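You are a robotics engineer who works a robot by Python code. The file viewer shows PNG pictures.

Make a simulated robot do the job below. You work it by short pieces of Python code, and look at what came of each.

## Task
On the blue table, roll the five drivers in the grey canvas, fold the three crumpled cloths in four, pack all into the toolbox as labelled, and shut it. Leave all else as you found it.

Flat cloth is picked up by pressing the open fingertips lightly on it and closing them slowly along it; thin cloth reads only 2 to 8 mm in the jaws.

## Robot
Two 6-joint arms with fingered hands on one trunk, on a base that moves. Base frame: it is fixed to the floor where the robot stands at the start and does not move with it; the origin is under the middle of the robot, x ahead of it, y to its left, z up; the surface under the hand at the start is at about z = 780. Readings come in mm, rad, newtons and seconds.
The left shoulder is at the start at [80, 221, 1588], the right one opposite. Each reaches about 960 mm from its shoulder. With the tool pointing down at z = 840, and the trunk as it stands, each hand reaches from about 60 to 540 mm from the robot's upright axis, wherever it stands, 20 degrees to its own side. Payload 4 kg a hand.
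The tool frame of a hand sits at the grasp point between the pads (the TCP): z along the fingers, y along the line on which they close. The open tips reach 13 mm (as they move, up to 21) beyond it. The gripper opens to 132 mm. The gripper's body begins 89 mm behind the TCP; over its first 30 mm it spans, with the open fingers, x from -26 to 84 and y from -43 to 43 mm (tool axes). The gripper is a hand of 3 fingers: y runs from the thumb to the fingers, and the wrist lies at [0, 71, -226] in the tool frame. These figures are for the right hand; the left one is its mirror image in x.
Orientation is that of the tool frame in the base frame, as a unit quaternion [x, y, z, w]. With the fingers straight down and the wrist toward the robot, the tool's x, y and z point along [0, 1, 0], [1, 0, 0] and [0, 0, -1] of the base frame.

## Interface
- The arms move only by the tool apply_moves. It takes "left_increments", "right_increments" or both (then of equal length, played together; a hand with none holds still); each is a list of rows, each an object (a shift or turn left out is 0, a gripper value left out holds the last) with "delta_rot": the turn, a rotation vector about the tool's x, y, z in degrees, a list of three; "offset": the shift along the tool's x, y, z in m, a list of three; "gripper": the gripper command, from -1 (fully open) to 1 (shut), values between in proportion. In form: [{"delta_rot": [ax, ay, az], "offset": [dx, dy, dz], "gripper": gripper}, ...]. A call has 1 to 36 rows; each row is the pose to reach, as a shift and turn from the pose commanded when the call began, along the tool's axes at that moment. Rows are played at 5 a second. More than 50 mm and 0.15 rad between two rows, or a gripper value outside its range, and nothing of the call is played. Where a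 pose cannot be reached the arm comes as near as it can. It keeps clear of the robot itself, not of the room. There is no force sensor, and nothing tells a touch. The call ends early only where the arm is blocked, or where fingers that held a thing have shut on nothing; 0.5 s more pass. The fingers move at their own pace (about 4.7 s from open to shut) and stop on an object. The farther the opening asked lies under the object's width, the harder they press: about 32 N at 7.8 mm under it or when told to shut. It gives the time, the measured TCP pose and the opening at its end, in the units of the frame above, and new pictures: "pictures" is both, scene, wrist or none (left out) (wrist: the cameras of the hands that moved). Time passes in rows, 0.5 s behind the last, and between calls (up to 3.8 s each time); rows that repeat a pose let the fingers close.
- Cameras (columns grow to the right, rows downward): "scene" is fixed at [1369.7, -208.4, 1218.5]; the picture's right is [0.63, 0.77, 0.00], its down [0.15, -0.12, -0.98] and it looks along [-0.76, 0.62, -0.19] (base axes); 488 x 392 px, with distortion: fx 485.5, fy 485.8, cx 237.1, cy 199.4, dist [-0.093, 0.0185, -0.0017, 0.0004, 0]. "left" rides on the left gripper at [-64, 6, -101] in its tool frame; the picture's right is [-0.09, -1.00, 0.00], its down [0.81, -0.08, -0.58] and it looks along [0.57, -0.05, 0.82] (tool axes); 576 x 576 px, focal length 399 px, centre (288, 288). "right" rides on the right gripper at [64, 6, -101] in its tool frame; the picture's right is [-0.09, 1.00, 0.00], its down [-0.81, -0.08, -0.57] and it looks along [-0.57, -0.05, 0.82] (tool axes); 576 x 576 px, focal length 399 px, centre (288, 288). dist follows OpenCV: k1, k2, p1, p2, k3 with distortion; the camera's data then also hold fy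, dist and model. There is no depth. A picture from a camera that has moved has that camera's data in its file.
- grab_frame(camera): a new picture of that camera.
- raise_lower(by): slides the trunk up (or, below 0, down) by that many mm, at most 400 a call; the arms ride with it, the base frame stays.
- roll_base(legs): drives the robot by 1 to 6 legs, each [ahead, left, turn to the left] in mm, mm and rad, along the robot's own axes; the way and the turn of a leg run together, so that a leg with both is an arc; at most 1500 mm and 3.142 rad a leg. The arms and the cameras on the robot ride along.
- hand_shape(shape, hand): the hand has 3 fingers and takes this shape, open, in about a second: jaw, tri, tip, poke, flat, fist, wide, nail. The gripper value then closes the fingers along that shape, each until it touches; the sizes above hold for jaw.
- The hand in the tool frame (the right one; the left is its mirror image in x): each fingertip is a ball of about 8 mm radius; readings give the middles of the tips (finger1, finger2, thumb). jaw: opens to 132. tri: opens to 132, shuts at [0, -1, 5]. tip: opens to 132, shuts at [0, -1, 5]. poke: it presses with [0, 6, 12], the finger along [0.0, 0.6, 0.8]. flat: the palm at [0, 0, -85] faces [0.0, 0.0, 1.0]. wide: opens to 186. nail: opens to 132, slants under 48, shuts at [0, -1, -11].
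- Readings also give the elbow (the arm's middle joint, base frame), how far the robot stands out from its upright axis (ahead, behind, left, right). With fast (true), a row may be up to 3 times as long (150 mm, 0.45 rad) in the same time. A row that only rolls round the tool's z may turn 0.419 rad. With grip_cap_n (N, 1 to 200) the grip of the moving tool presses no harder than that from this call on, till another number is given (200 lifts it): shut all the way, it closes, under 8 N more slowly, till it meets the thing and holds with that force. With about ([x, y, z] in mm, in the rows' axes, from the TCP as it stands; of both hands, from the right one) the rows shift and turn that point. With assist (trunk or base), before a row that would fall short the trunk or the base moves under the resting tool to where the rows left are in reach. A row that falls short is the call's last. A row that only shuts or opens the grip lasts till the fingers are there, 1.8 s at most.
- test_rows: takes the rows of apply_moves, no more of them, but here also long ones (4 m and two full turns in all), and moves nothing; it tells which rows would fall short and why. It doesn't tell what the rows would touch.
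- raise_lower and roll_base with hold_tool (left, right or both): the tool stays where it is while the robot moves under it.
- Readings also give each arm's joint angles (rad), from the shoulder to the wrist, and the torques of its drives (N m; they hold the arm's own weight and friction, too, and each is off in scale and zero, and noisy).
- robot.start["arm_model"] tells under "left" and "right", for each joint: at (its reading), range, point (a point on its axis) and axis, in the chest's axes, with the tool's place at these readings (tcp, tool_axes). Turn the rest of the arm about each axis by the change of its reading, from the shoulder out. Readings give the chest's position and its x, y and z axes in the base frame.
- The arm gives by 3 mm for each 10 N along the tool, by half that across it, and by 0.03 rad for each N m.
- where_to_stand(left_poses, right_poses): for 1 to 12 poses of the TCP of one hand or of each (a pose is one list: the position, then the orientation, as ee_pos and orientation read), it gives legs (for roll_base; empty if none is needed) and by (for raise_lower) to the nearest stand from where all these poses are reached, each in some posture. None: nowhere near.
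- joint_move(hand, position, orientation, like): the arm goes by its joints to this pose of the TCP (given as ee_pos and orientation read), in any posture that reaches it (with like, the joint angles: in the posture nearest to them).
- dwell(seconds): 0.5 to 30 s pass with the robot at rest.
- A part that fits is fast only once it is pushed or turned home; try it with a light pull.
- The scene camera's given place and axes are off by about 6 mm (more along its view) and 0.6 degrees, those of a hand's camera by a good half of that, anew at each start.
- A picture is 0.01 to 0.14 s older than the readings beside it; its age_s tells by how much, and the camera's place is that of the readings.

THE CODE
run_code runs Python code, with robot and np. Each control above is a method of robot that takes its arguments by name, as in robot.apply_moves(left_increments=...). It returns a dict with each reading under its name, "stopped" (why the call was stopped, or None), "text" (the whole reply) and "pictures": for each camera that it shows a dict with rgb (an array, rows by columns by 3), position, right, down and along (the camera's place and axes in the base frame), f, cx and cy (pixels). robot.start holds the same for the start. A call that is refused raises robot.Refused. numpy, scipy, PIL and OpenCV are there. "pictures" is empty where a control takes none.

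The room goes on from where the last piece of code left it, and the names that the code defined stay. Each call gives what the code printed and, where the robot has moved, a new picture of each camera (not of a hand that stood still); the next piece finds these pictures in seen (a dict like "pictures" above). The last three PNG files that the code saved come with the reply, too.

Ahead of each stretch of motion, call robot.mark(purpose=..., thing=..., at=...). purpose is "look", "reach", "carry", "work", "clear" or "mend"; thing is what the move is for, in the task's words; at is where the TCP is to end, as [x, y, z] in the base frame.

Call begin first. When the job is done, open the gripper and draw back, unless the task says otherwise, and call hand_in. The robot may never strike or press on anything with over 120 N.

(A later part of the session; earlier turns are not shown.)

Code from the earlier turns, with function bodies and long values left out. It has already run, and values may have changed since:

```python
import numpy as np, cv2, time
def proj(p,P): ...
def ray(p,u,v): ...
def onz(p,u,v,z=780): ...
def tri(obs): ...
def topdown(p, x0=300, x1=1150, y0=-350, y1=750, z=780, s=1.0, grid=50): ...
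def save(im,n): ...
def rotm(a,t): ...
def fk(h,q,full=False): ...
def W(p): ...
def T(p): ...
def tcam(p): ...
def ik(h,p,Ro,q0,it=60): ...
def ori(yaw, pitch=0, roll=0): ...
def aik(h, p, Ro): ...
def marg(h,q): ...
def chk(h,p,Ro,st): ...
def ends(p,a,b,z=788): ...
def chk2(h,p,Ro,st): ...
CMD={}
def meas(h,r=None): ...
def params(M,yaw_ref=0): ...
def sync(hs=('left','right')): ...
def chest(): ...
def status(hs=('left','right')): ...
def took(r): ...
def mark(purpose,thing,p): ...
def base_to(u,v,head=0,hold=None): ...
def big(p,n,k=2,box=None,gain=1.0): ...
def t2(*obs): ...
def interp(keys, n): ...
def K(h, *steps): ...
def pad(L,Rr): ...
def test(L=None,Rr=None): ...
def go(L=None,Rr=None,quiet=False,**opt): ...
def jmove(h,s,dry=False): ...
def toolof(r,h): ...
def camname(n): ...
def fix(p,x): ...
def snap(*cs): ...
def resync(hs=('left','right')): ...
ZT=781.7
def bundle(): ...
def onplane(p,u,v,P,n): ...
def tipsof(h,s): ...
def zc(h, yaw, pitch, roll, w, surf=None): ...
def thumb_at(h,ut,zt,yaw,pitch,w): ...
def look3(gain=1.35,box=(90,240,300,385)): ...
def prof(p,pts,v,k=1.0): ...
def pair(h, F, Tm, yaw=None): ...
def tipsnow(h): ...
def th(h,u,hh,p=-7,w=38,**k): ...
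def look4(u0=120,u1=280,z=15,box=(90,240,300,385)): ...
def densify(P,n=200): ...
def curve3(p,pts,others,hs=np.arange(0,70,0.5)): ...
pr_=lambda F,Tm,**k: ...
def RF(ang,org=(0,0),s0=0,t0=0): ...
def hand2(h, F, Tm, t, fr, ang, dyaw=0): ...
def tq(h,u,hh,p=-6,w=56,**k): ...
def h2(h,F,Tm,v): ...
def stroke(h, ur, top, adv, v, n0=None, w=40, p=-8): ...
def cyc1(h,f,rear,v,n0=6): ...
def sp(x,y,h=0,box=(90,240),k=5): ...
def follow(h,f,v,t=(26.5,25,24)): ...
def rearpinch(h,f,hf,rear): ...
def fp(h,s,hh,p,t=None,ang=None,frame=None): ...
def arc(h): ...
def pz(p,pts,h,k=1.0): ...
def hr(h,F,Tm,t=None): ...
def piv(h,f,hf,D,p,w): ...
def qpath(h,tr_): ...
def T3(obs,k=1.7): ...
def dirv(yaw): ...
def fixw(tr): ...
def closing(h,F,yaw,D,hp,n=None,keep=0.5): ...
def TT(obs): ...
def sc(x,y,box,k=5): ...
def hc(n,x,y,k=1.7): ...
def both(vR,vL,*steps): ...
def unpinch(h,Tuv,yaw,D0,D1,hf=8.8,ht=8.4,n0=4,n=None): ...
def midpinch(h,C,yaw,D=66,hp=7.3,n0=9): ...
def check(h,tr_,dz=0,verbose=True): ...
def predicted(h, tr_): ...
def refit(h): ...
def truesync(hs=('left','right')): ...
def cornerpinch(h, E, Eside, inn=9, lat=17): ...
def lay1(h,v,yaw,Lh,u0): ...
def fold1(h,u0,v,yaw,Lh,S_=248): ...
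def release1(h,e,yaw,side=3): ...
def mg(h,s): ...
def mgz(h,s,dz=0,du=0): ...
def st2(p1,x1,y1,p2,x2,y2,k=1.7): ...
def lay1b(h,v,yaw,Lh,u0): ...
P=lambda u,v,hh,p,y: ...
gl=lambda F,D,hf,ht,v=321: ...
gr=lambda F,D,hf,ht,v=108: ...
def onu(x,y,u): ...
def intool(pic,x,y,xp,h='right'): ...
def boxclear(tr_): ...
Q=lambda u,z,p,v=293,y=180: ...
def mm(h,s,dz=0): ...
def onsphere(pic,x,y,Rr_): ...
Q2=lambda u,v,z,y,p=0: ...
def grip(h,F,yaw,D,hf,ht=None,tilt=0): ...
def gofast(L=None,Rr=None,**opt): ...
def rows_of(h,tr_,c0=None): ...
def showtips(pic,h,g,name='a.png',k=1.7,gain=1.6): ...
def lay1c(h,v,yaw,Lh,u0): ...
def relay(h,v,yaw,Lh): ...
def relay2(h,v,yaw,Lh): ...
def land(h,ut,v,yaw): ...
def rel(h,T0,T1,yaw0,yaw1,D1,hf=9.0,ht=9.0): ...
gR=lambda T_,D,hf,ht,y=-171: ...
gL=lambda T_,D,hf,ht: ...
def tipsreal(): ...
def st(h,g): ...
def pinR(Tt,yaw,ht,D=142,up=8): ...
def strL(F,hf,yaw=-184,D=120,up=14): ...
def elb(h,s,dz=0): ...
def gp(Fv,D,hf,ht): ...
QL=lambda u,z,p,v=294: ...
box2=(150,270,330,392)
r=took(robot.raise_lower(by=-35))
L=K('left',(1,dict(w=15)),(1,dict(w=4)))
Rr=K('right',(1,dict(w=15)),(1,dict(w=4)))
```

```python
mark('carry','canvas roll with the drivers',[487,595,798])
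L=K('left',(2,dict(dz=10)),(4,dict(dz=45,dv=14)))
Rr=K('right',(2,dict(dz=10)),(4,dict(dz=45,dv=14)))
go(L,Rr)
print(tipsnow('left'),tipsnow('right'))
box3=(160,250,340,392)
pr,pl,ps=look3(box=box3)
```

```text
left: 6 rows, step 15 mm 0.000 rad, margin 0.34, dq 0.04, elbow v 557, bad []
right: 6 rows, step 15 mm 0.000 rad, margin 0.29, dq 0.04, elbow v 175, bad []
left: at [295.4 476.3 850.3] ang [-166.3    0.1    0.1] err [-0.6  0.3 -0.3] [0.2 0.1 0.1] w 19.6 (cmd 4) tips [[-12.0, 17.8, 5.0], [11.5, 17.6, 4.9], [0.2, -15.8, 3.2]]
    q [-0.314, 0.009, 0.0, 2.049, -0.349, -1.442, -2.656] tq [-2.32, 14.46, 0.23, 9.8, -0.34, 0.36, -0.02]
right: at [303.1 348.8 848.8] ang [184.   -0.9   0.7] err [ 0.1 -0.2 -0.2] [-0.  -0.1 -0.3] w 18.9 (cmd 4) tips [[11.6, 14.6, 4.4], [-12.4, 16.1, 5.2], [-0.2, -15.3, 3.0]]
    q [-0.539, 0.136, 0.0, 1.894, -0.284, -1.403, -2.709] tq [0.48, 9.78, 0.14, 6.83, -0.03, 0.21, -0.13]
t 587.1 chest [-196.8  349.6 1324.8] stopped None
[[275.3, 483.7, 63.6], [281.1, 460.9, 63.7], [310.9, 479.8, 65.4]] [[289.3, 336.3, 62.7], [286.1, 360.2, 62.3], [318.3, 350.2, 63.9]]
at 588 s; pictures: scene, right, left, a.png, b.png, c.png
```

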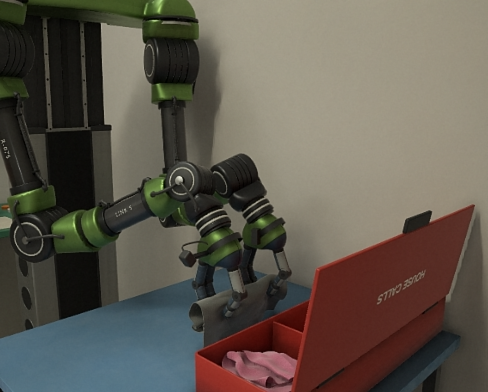

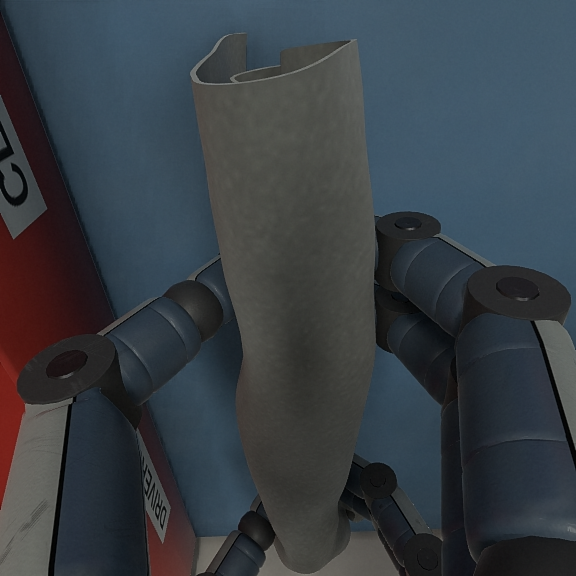

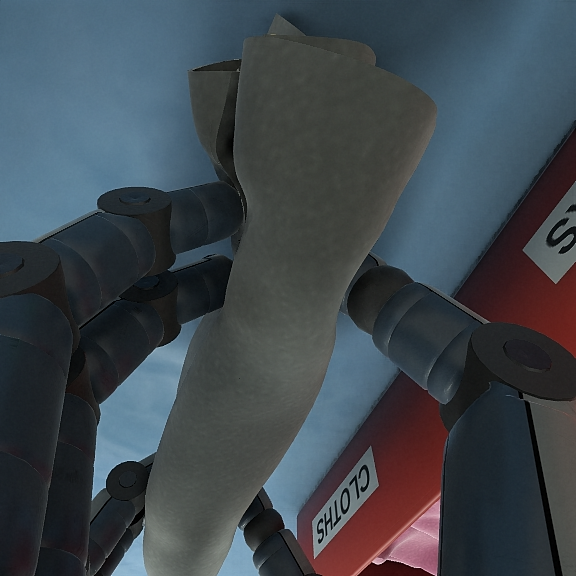

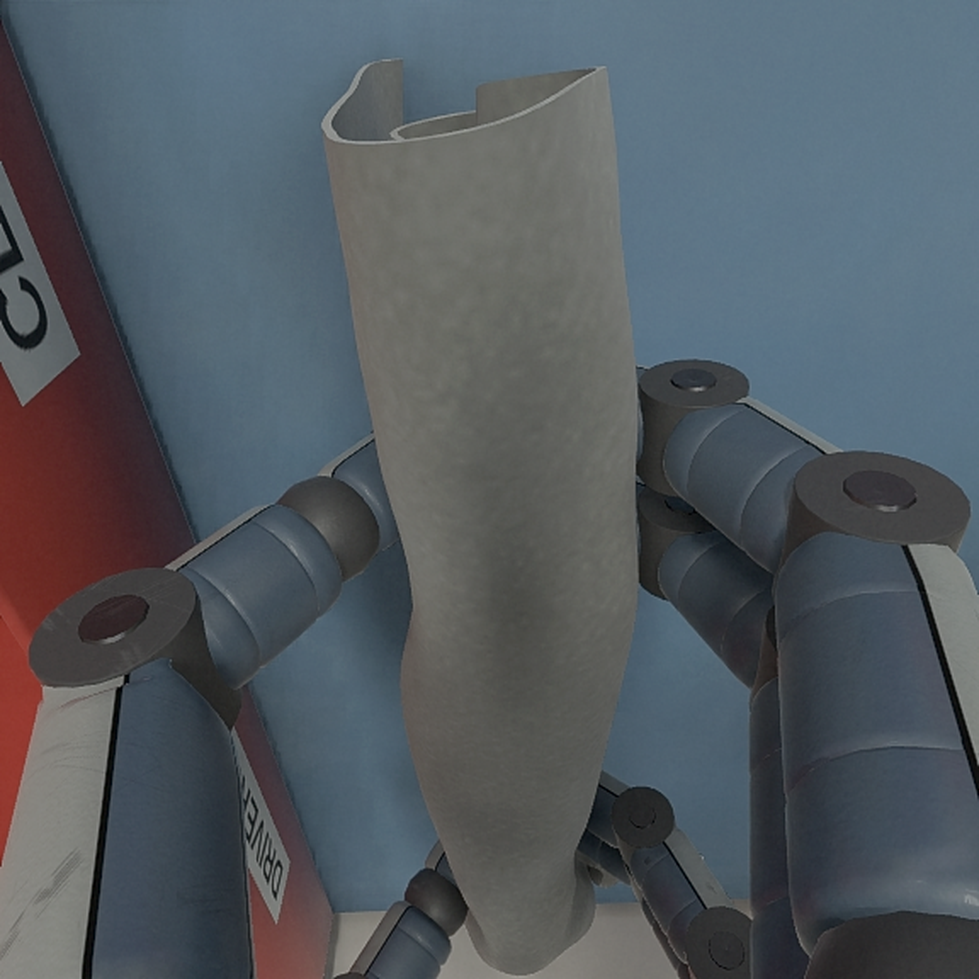

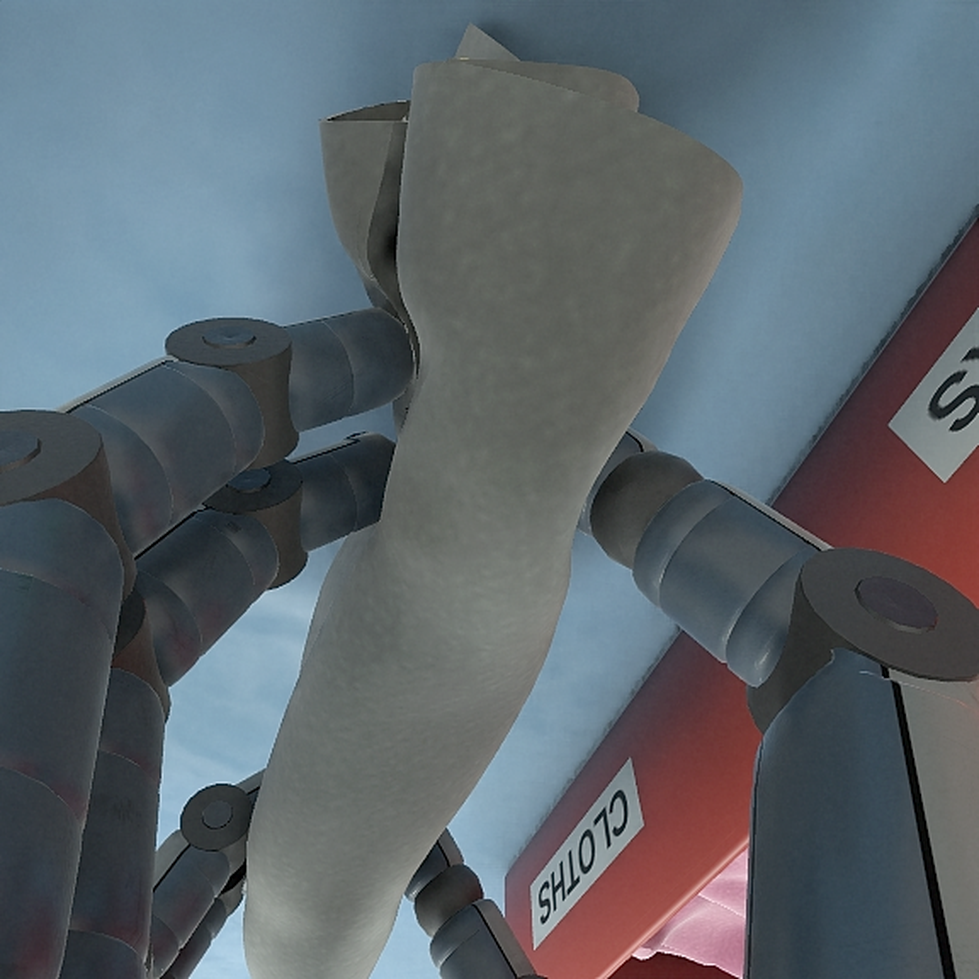

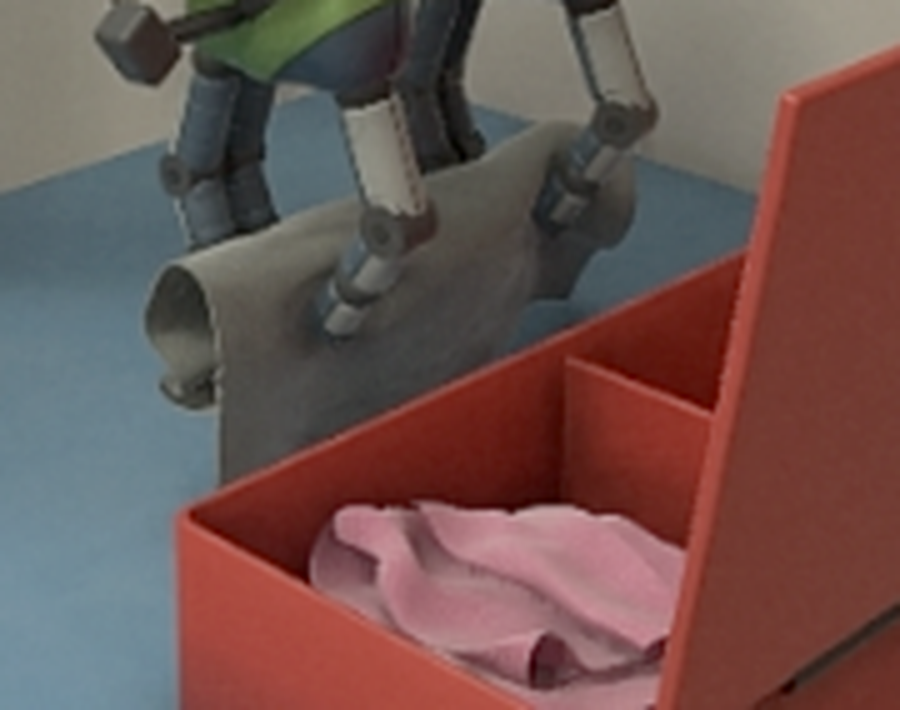

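```python
steps=[(5,dict(dz=82,dv=52,du=14)),(3,dict(dz=14,dv=38,du=52)),(4,dict(dz=-6,dv=27,du=82))]
L=K('left',steps[0],(3,dict(steps[1][1],yaw=-165.8)),(4,dict(steps[2][1],yaw=-165)))
Rr=K('right',*steps)
print(L[-1],Rr[-1]);print(np.round(Rr[:,[0,2]]-[0,ZT]).tolist())
test(L,Rr)
```

```text
[ 444.   593.   940.6 -165.     0.     0.     4. ] [451.  466.  939.  184.   -0.8   1.    4. ]
[[305.0, 80.0], [306.0, 99.0], [309.0, 119.0], [312.0, 138.0], [317.0, 149.0], [329.0, 156.0], [348.0, 161.0], [369.0, 163.0], [391.0, 162.0], [416.0, 161.0], [438.0, 158.0], [451.0, 157.0]]
left: 12 rows, step 26 mm 0.005 rad, margin 0.07, dq 0.09, elbow v 571, bad []
right: 12 rows, step 26 mm 0.000 rad, margin 0.29, dq 0.12, elbow v 277, bad []
every row is in reach
left fingertips at the last pose, as now bent (base frame): [[794.0, 550.0, 935.0], [804.0, 528.0, 935.0], [830.0, 551.0, 937.0]]
right fingertips at the last pose, as now bent (base frame): [[824.0, 405.0, 935.0], [819.0, 429.0, 935.0], [852.0, 422.0, 936.0]]
at 588 s; pictures: scene
```

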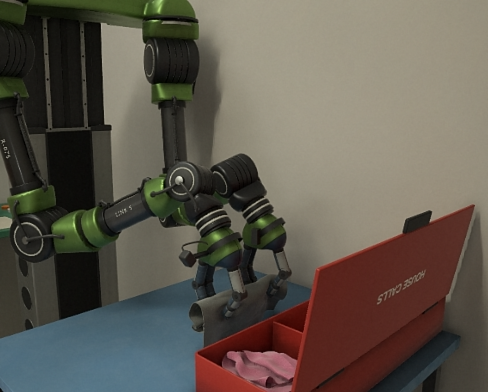

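```python
go(L,Rr)
box4=(200,215,400,392)
pr,pl,ps=look3(box=box4)
```

```text
left: 12 rows, step 26 mm 0.005 rad, margin 0.07, dq 0.09, elbow v 571, bad []
right: 12 rows, step 26 mm 0.000 rad, margin 0.29, dq 0.12, elbow v 277, bad []
left: at [444.2 592.5 939.6] ang [-165.    -0.1   -0.1] err [ 0.2 -0.5 -1. ] [ 0.  -0.1 -0.1] w 19.6 (cmd 4) tips [[-12.0, 17.8, 5.0], [11.5, 17.6, 4.9], [0.2, -15.8, 3.2]]
    q [0.005, 0.433, 0.0, 1.758, -0.164, -1.506, -2.934] tq [-2.9, 24.32, 0.49, 8.78, -0.23, 0.53, 0.13]
right: at [450.6 465.8 939.8] ang [184.   -0.6   1. ] err [-0.4 -0.2  0.8] [-0.   0.2 -0. ] w 18.9 (cmd 4) tips [[11.6, 14.6, 4.4], [-12.4, 16.1, 5.2], [-0.2, -15.3, 3.0]]
    q [-0.579, 0.695, 0.0, 1.304, -0.309, -1.377, -2.662] tq [1.07, 16.08, -0.8, 7.13, -0.02, 0.11, -0.11]
t 591.5 chest [-195.1  350.4 1324.8] stopped None
at 593 s; pictures: scene, right, left, a.png, b.png, c.png
```

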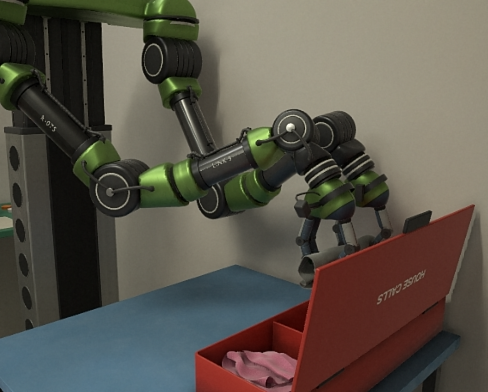

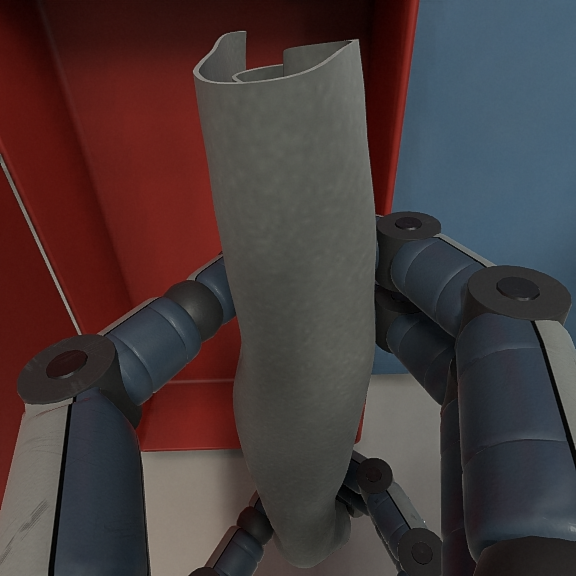

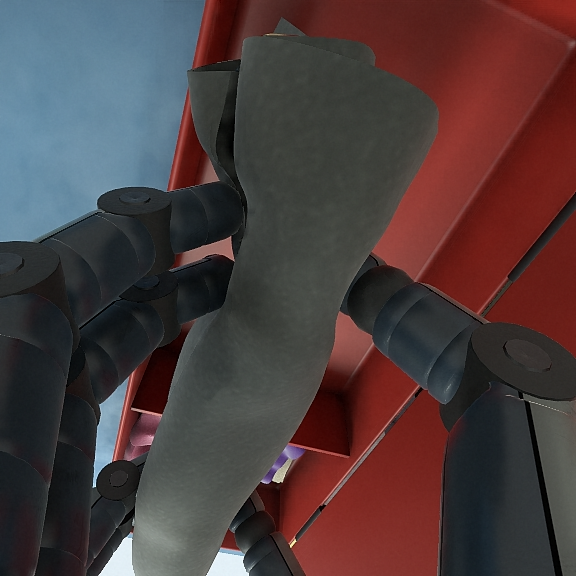

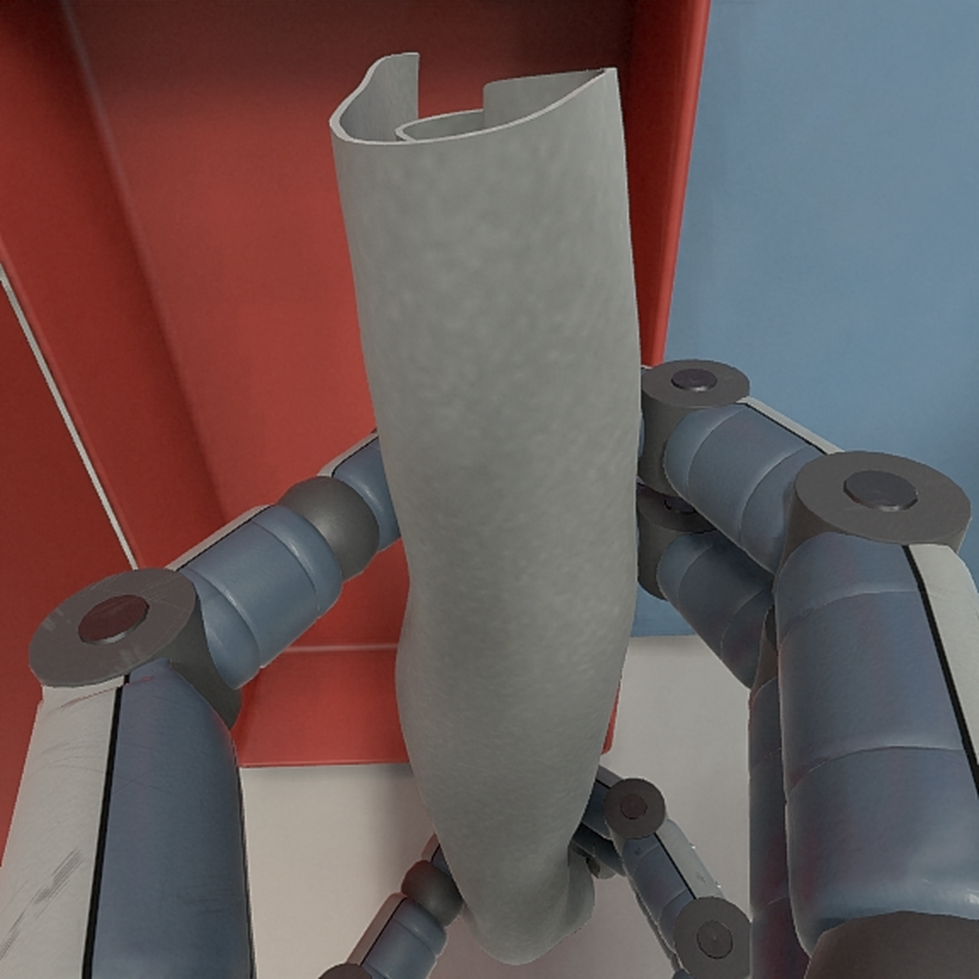

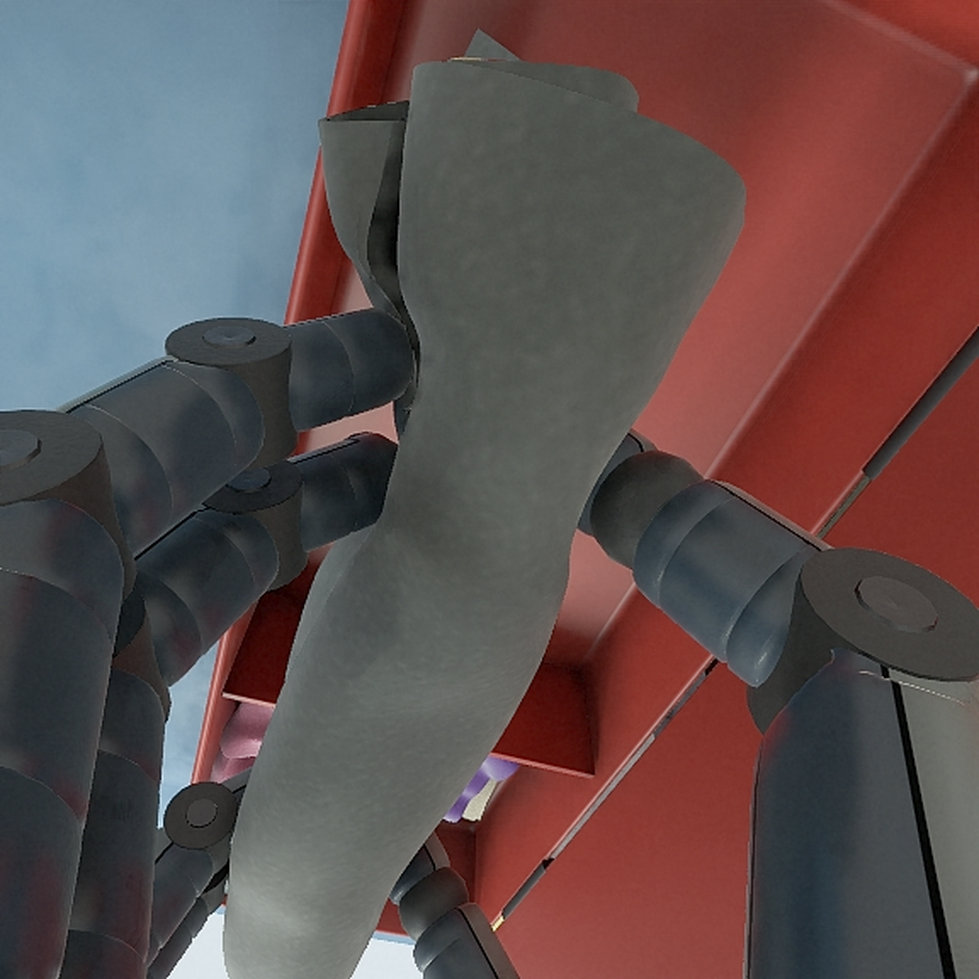

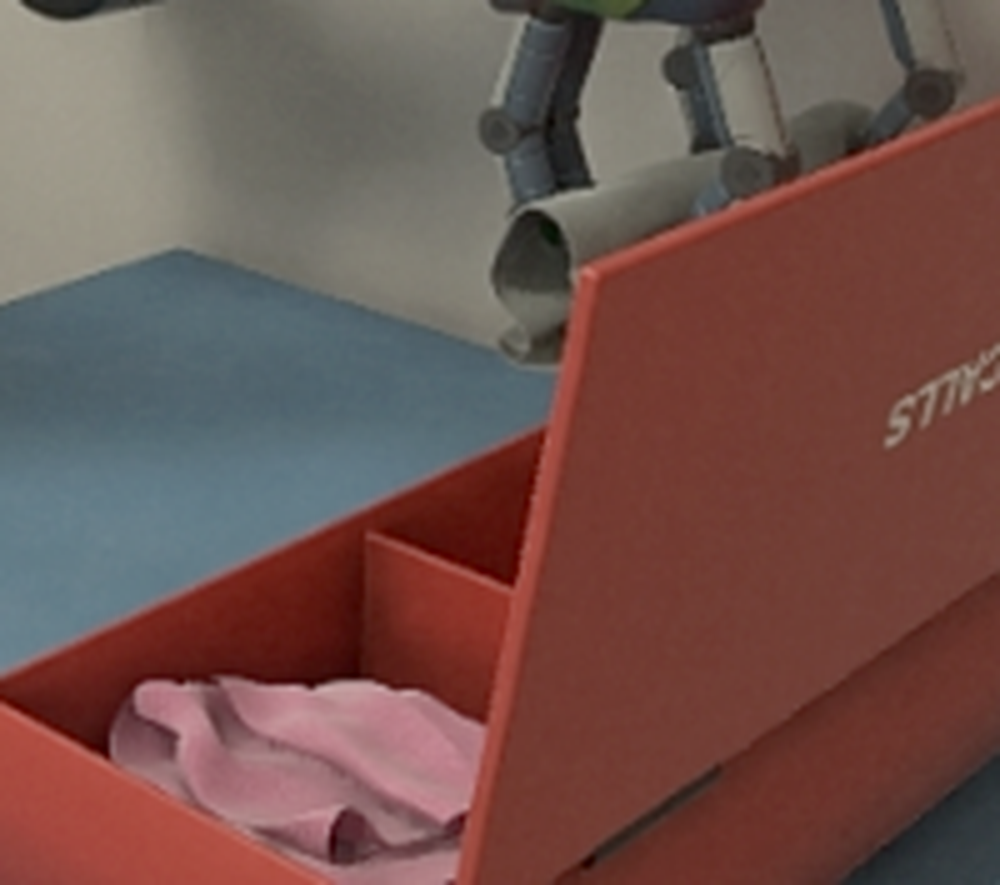

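```python
print('left wall rim',pz(pr,[(245,766),(400,763),(607,752)],76,1.7),'floor edge',pz(pr,[(280,650),(395,647)],2.3,1.7))
print('front rim',pz(pr,[(710,0),(665,360)],76,1.7),pz(pl,[(350,0),(290,320),(200,770)],76,1.7))
print('divider',pz(pl,[(225,693),(593,775)],64,1.7),'back-left floor corner',pz(pl,[(975,72)],2.3,1.7))
for h in(90,100,110):print('tail corners',h,pz(pr,[(418,53)],h,1.7),pz(pl,[(479,30)],h,1.7))
steps=[(5,dict(dz=-86,du=1)),(3,dict(dz=-24,du=20)),(3,dict(dz=-19,du=16)),(3,dict(dz=-10,du=5))]
L=K('left',*steps);Rr=K('right',*steps)
print(L[-1],Rr[-1],boxclear(L),boxclear(Rr))
for w in(50,60,70,80):
    a=L[-1].copy();b=Rr[-1].copy();a[6]=b[6]=w;a2=a.copy();b2=b.copy()
    print(w,boxclear([a+[0,0,z,0,0,0,0] for z in range(0,80,5)]),boxclear([b+[0,0,z,0,0,0,0] for z in range(0,80,5)]))
test(L,Rr)
```

```text
left wall rim [[572.0, 686.0], [499.0, 687.0], [401.0, 683.0]] floor edge [[573.0, 690.0], [508.0, 690.0]]
front rim [[400.0, 397.0], [399.0, 484.0]] [[397.0, 642.0], [399.0, 566.0], [401.0, 341.0]]
divider [[402.0, 383.0], [579.0, 384.0]] back-left floor corner [[576.0, 690.0]]
tail corners 90 [[465.0, 405.0]] [[425.0, 647.0]]
tail corners 100 [[464.0, 404.0]] [[425.0, 647.0]]
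tail corners 110 [[463.0, 404.0]] [[425.0, 647.0]]
[ 486.   593.   801.6 -165.     0.     0.     4. ] [493.  466.  800.  184.   -0.8   1.    4. ] {'front': np.float64(13.9), 'front2': np.float64(17.6), 'back': np.float64(37.5), 'lid': np.float64(43.0)} {'front': np.float64(19.3), 'front2': np.float64(22.8), 'back': np.float64(28.5), 'lid': np.float64(35.3)}
50 {'front': np.float64(27.7), 'front2': np.float64(31.7), 'back': np.float64(26.8), 'lid': np.float64(29.9)} {'front': np.float64(33.7), 'front2': np.float64(37.7), 'back': np.float64(17.6), 'lid': np.float64(20.6)}
60 {'front': np.float64(25.0), 'front2': np.float64(29.0), 'back': np.float64(24.2), 'lid': np.float64(27.2)} {'front': np.float64(31.0), 'front2': np.float64(35.0), 'back': np.float64(14.8), 'lid': np.float64(17.8)}
70 {'front': np.float64(22.4), 'front2': np.float64(26.4), 'back': np.float64(21.5), 'lid': np.float64(24.6)} {'front': np.float64(28.2), 'front2': np.float64(32.2), 'back': np.float64(12.1), 'lid': np.float64(15.1)}
80 {'front': np.float64(19.7), 'front2': np.float64(23.7), 'back': np.float64(18.9), 'lid': np.float64(21.9)} {'front': np.float64(25.5), 'front2': np.float64(29.5), 'back': np.float64(9.3), 'lid': np.float64(12.4)}
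left: 14 rows, step 21 mm 0.000 rad, margin 0.07, dq 0.05, elbow v 572, bad []
right: 14 rows, step 21 mm 0.000 rad, margin 0.34, dq 0.07, elbow v 284, bad []
every row is in reach
left fingertips at the last pose, as now bent (base frame): [[836.0, 554.0, 796.0], [846.0, 532.0, 796.0], [872.0, 556.0, 798.0]]
right fingertips at the last pose, as now bent (base frame): [[865.0, 410.0, 796.0], [860.0, 433.0, 796.0], [894.0, 427.0, 797.0]]
at 598 s; pictures: scene
```

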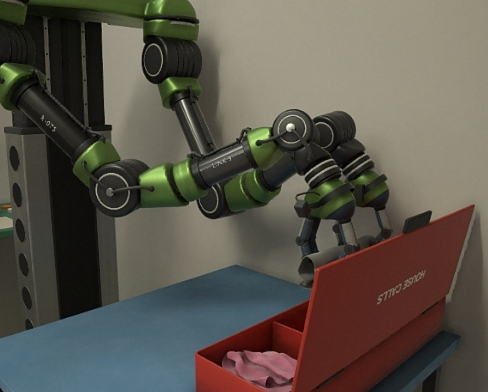

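```python
go(L,Rr)
print(tipsnow('left'),tipsnow('right'))
pr,pl,ps=look3(box=box4)
```

```text
left: 14 rows, step 21 mm 0.000 rad, margin 0.07, dq 0.05, elbow v 572, bad []
right: 14 rows, step 21 mm 0.000 rad, margin 0.34, dq 0.07, elbow v 284, bad []
left: at [485.6 592.3 801.5] ang [-165.    -0.1   -0.1] err [-0.4 -0.7 -0.1] [ 0.  -0.1 -0.1] w 19.4 (cmd 4) tips [[-12.0, 17.8, 5.0], [11.5, 17.6, 4.9], [0.2, -15.8, 3.2]]
    q [0.005, 0.431, 0.0, 1.335, -0.187, -1.091, -2.857] tq [-2.44, 24.84, 0.13, 9.14, -0.17, 0.56, 0.05]
right: at [493.2 465.7 801.1] ang [184.1  -0.7   1.1] err [ 0.2 -0.3  1.1] [0.1 0.1 0.1] w 18.7 (cmd 4) tips [[12.0, 15.7, 4.9], [-12.4, 16.1, 5.2], [-0.2, -15.3, 3.0]]
    q [-0.543, 0.792, 0.0, 0.717, -0.36, -0.901, -2.525] tq [0.21, 14.8, -0.46, 5.12, 0.07, 0.09, -0.02]
t 602.5 chest [-195.3  350.4 1324.9] stopped None
[[465.3, 599.2, 14.8], [471.6, 576.6, 14.9], [500.9, 596.2, 16.6]] [[478.3, 452.7, 14.4], [476.2, 477.0, 14.6], [508.4, 467.0, 16.2]]
at 604 s; pictures: scene, right, left, a.png, b.png, c.png
```

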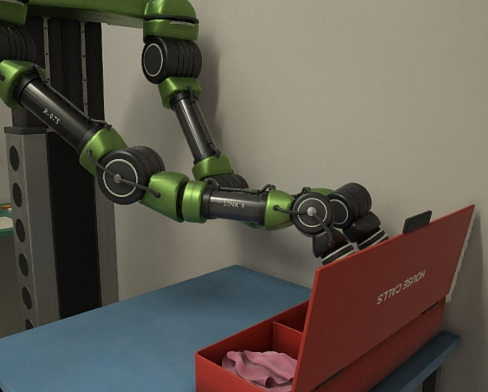

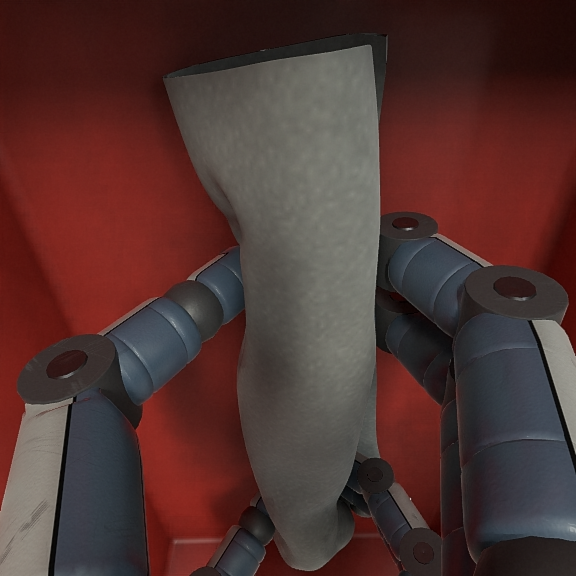

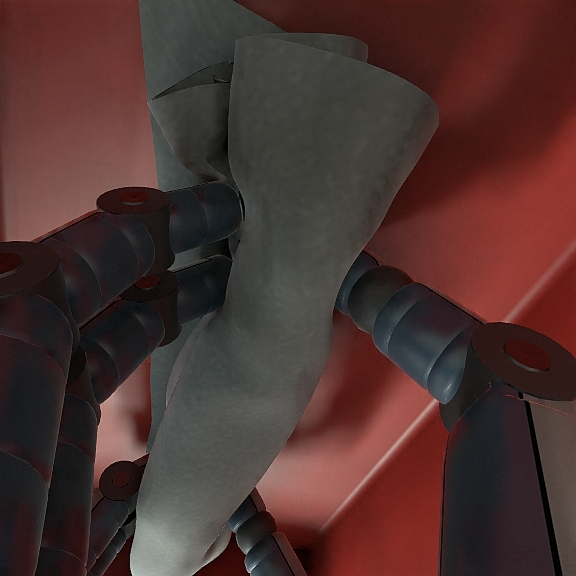

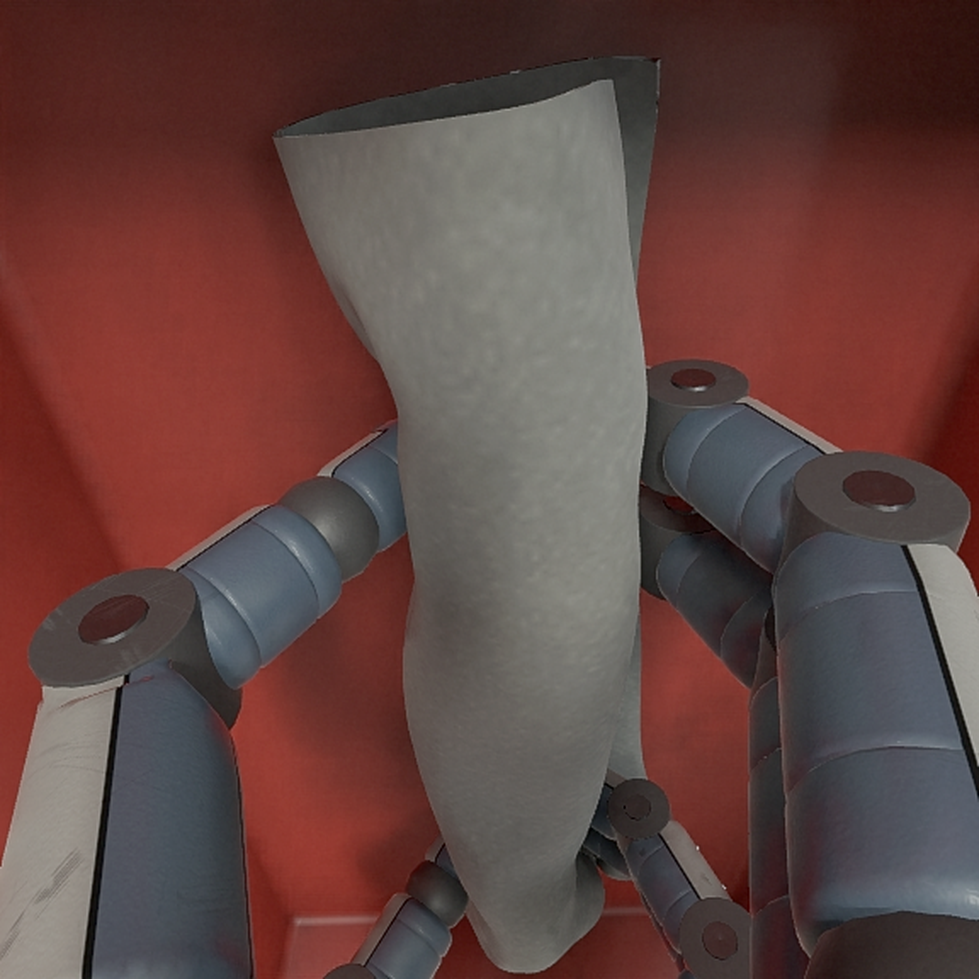

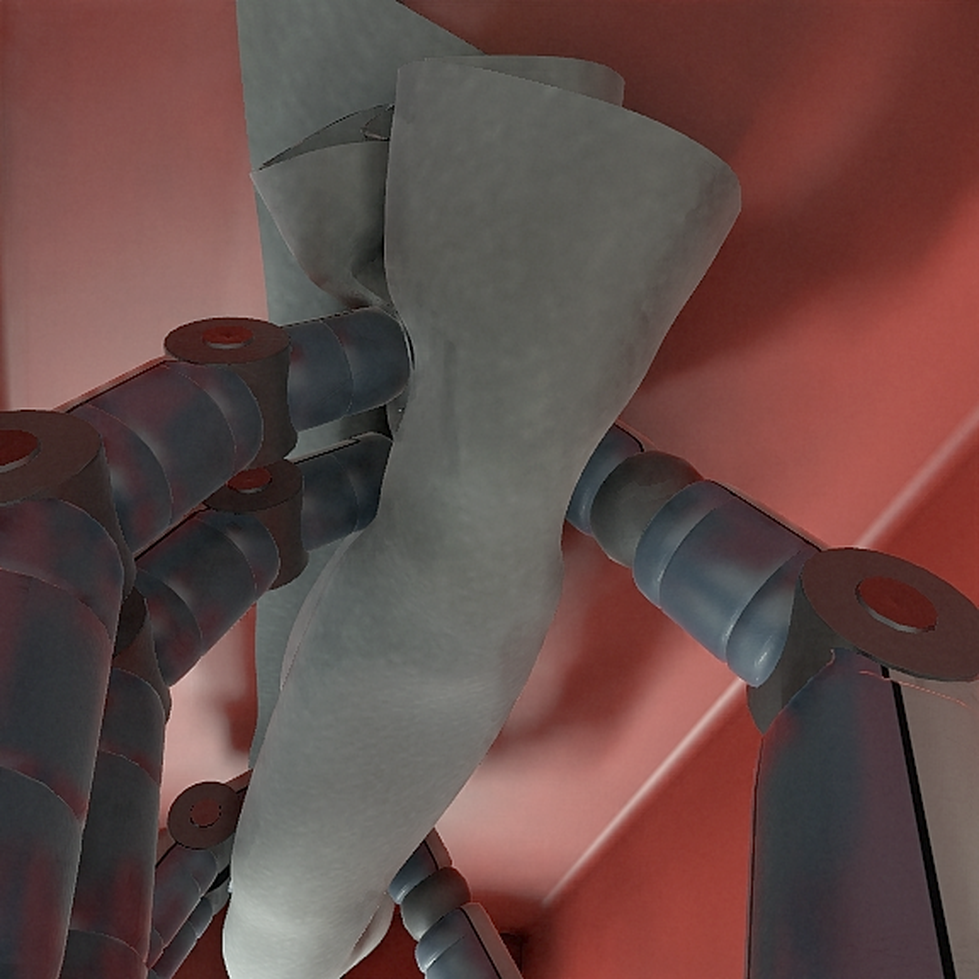

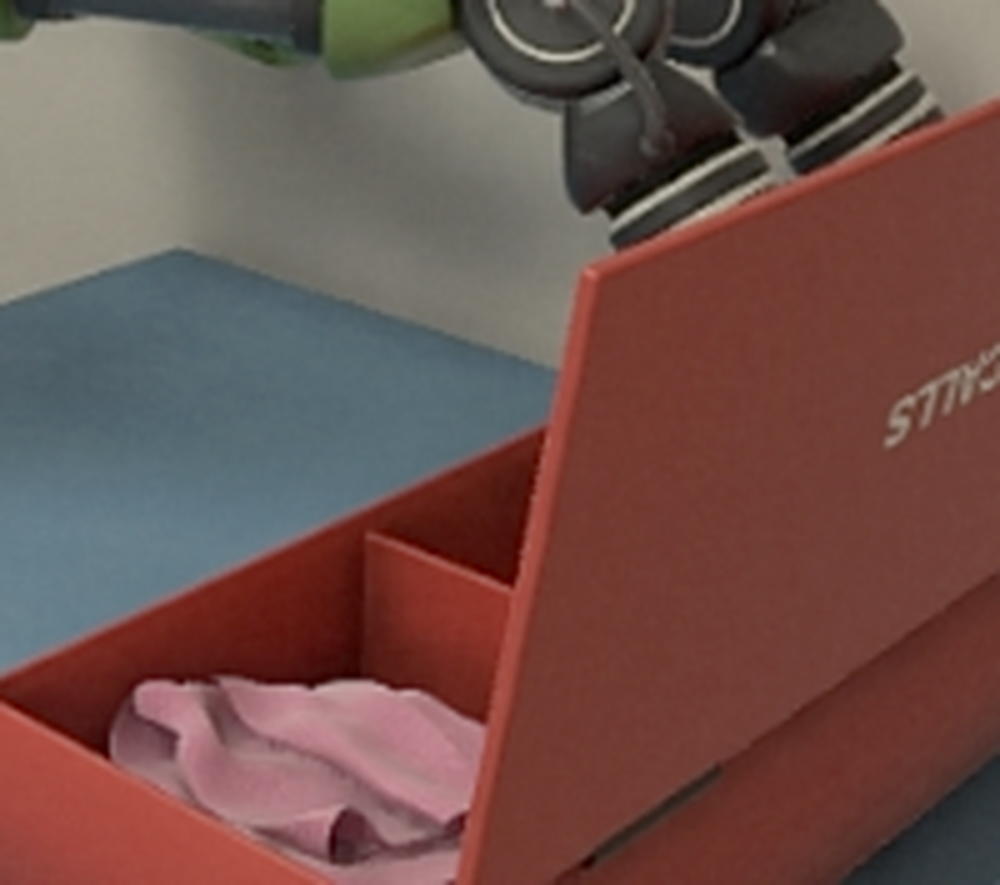

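```python
mark('clear','canvas roll with the drivers',[486,593,900])
steps=[(1,dict(w=32)),(1,dict(w=50)),(1,dict(w=78))]
L=K('left',*steps);Rr=K('right',*steps)
go(L,Rr)
print(tipsnow('left'),tipsnow('right'))
pr,pl,ps=look3(box=box4)
```

```text
left: 3 rows, step 0 mm 0.000 rad, margin 0.14, dq 0.00, elbow v 572, bad []
right: 3 rows, step 0 mm 0.000 rad, margin 0.34, dq 0.00, elbow v 284, bad []
left: at [485.8 592.4 801.5] ang [-165.    -0.1   -0.1] err [-0.2 -0.6 -0.1] [ 0.  -0.1 -0.1] w 77.5 (cmd 78) tips [[-12.2, 46.3, 5.0], [11.7, 46.7, 5.0], [-0.1, -48.7, 4.3]]
    q [0.005, 0.431, 0.0, 1.335, -0.187, -1.091, -2.857] tq [-2.66, 24.48, 0.45, 9.98, -0.14, 0.41, 0.0]
right: at [493.  465.7 800.4] ang [184.   -0.6   1. ] err [-0.  -0.3  0.4] [-0.   0.2 -0. ] w 77.7 (cmd 78) tips [[12.1, 46.0, 4.4], [-12.4, 46.5, 6.1], [-1.3, -48.0, 3.3]]
    q [-0.543, 0.791, 0.0, 0.717, -0.361, -0.902, -2.524] tq [0.27, 16.37, -0.01, 6.88, -0.11, 0.2, 0.0]
t 607.2 chest [-195.   350.4 1324.8] stopped None
[[438.0, 592.1, 14.9], [443.8, 568.9, 14.9], [532.8, 605.1, 15.4]] [[447.9, 450.5, 14.5], [445.7, 474.9, 13.3], [540.7, 470.4, 15.0]]
at 607 s; pictures: scene, right, left, a.png, b.png, c.png
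```

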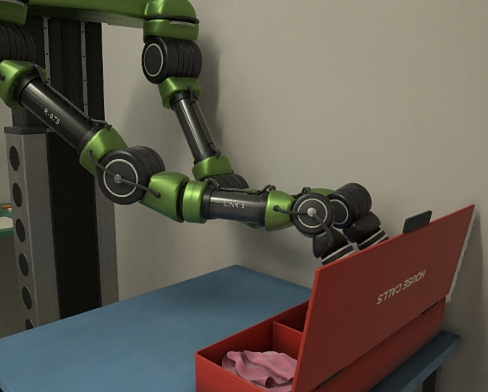

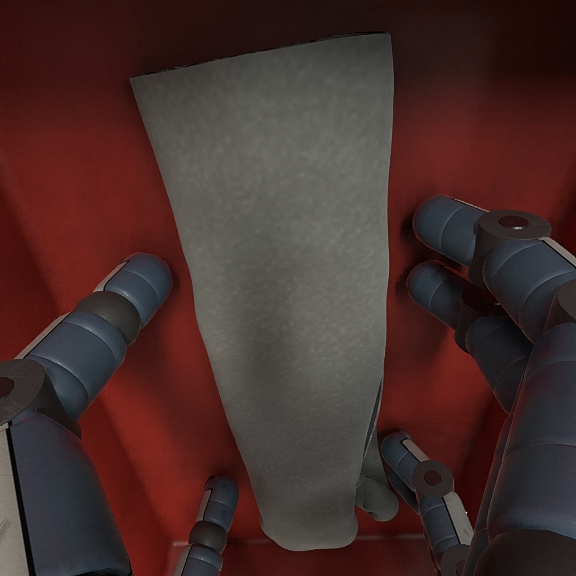

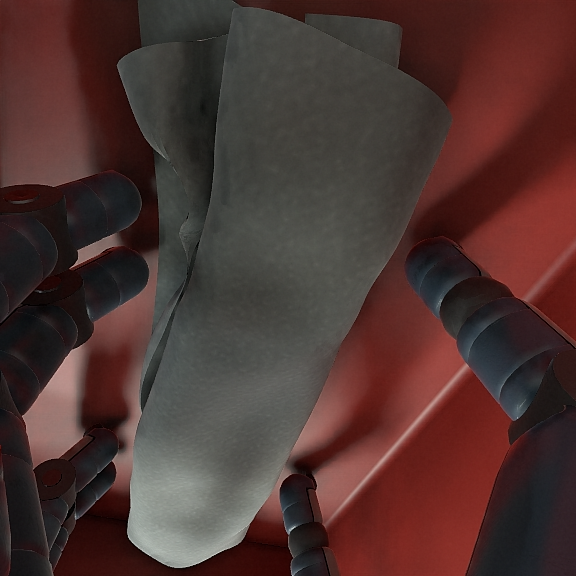

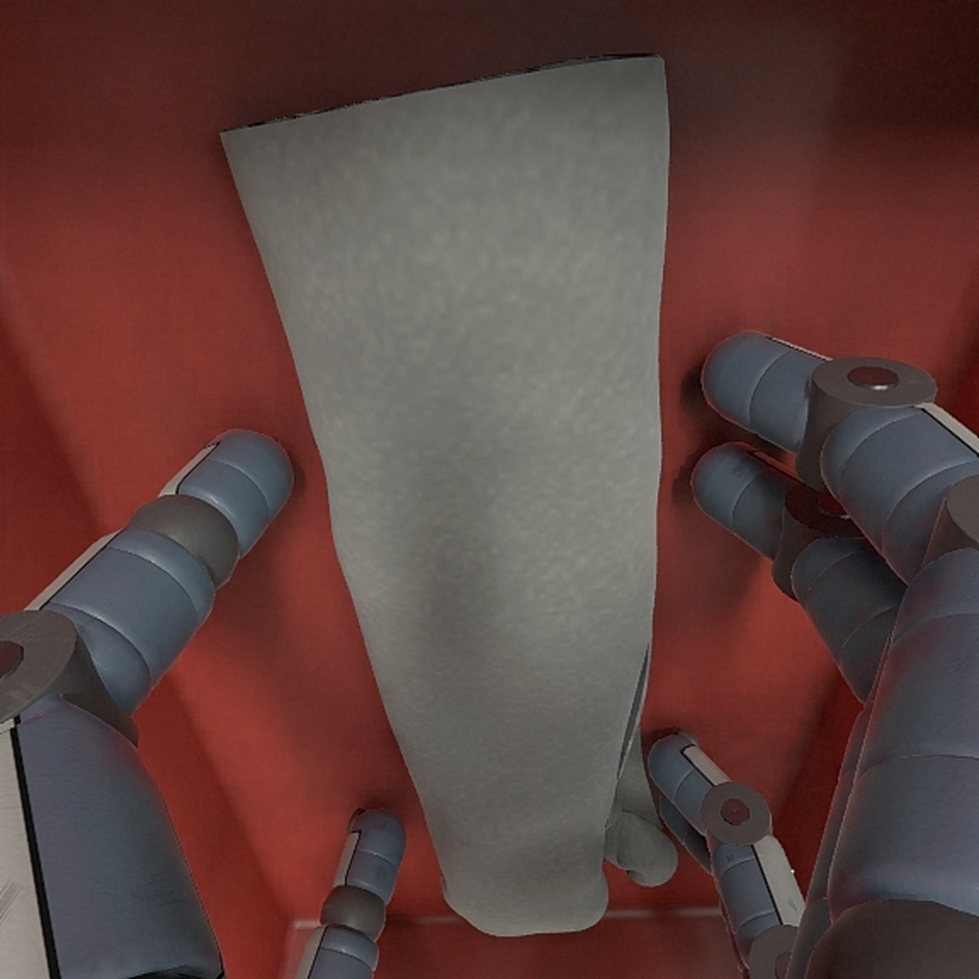

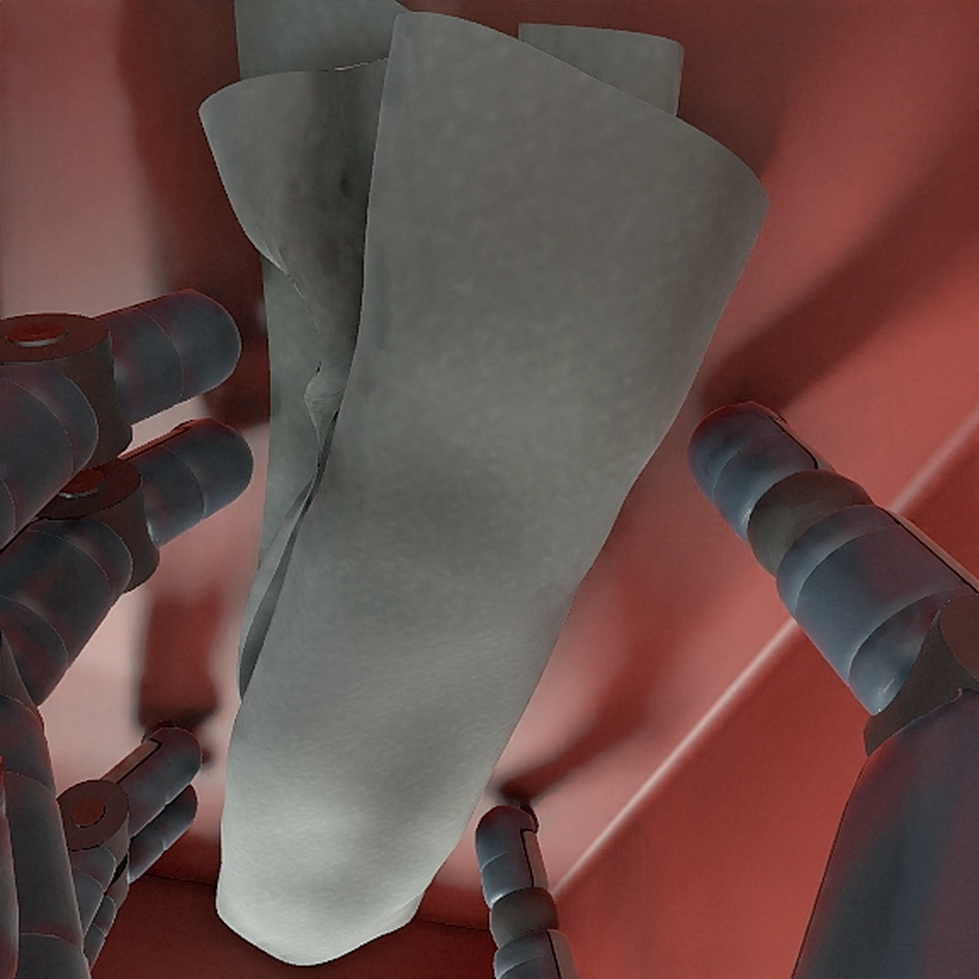

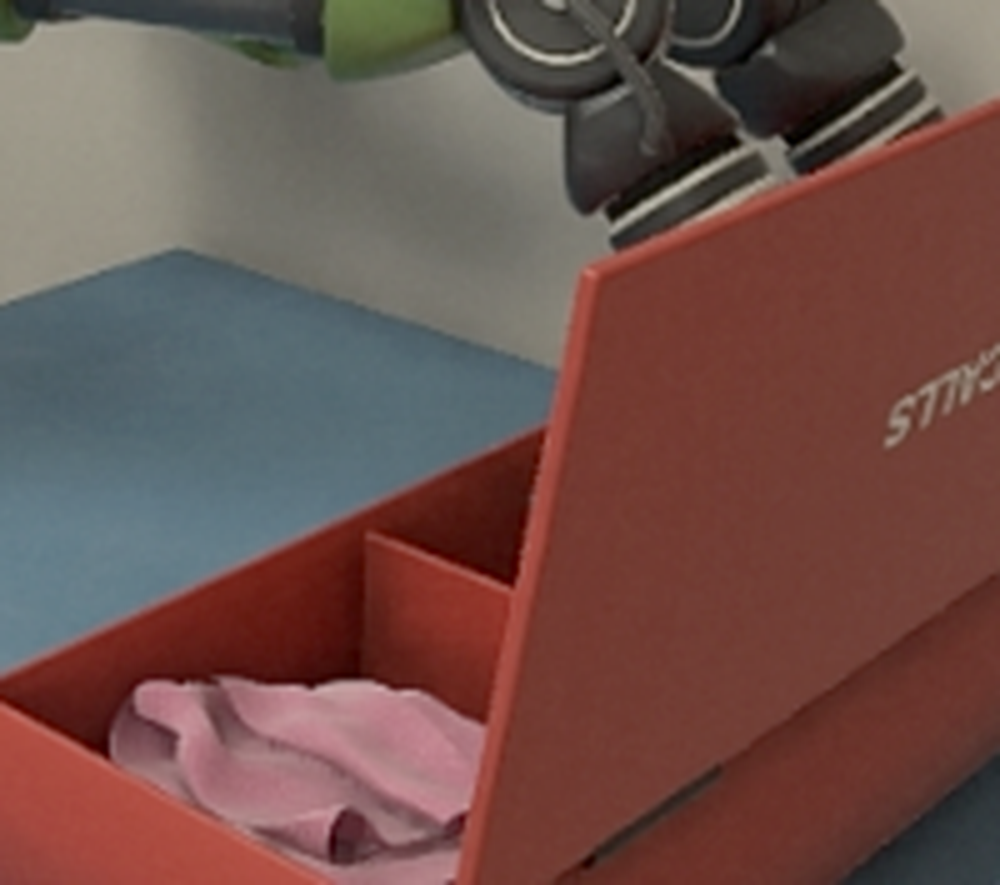

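```python
bt=(385,195,488,260)
big(ps,'a.png',10,bt,gain=1.6)
bl=(280,190,488,392)
big(ps,'b.png',5,bl,gain=1.5)
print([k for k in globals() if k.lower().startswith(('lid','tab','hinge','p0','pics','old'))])
print(robot.start['pictures'].keys())
big(robot.start['pictures']['left'],'c.png',1.5,gain=1.3)
```

```text
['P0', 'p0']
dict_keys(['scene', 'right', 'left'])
at 607 s; pictures: a.png, b.png, c.png
```

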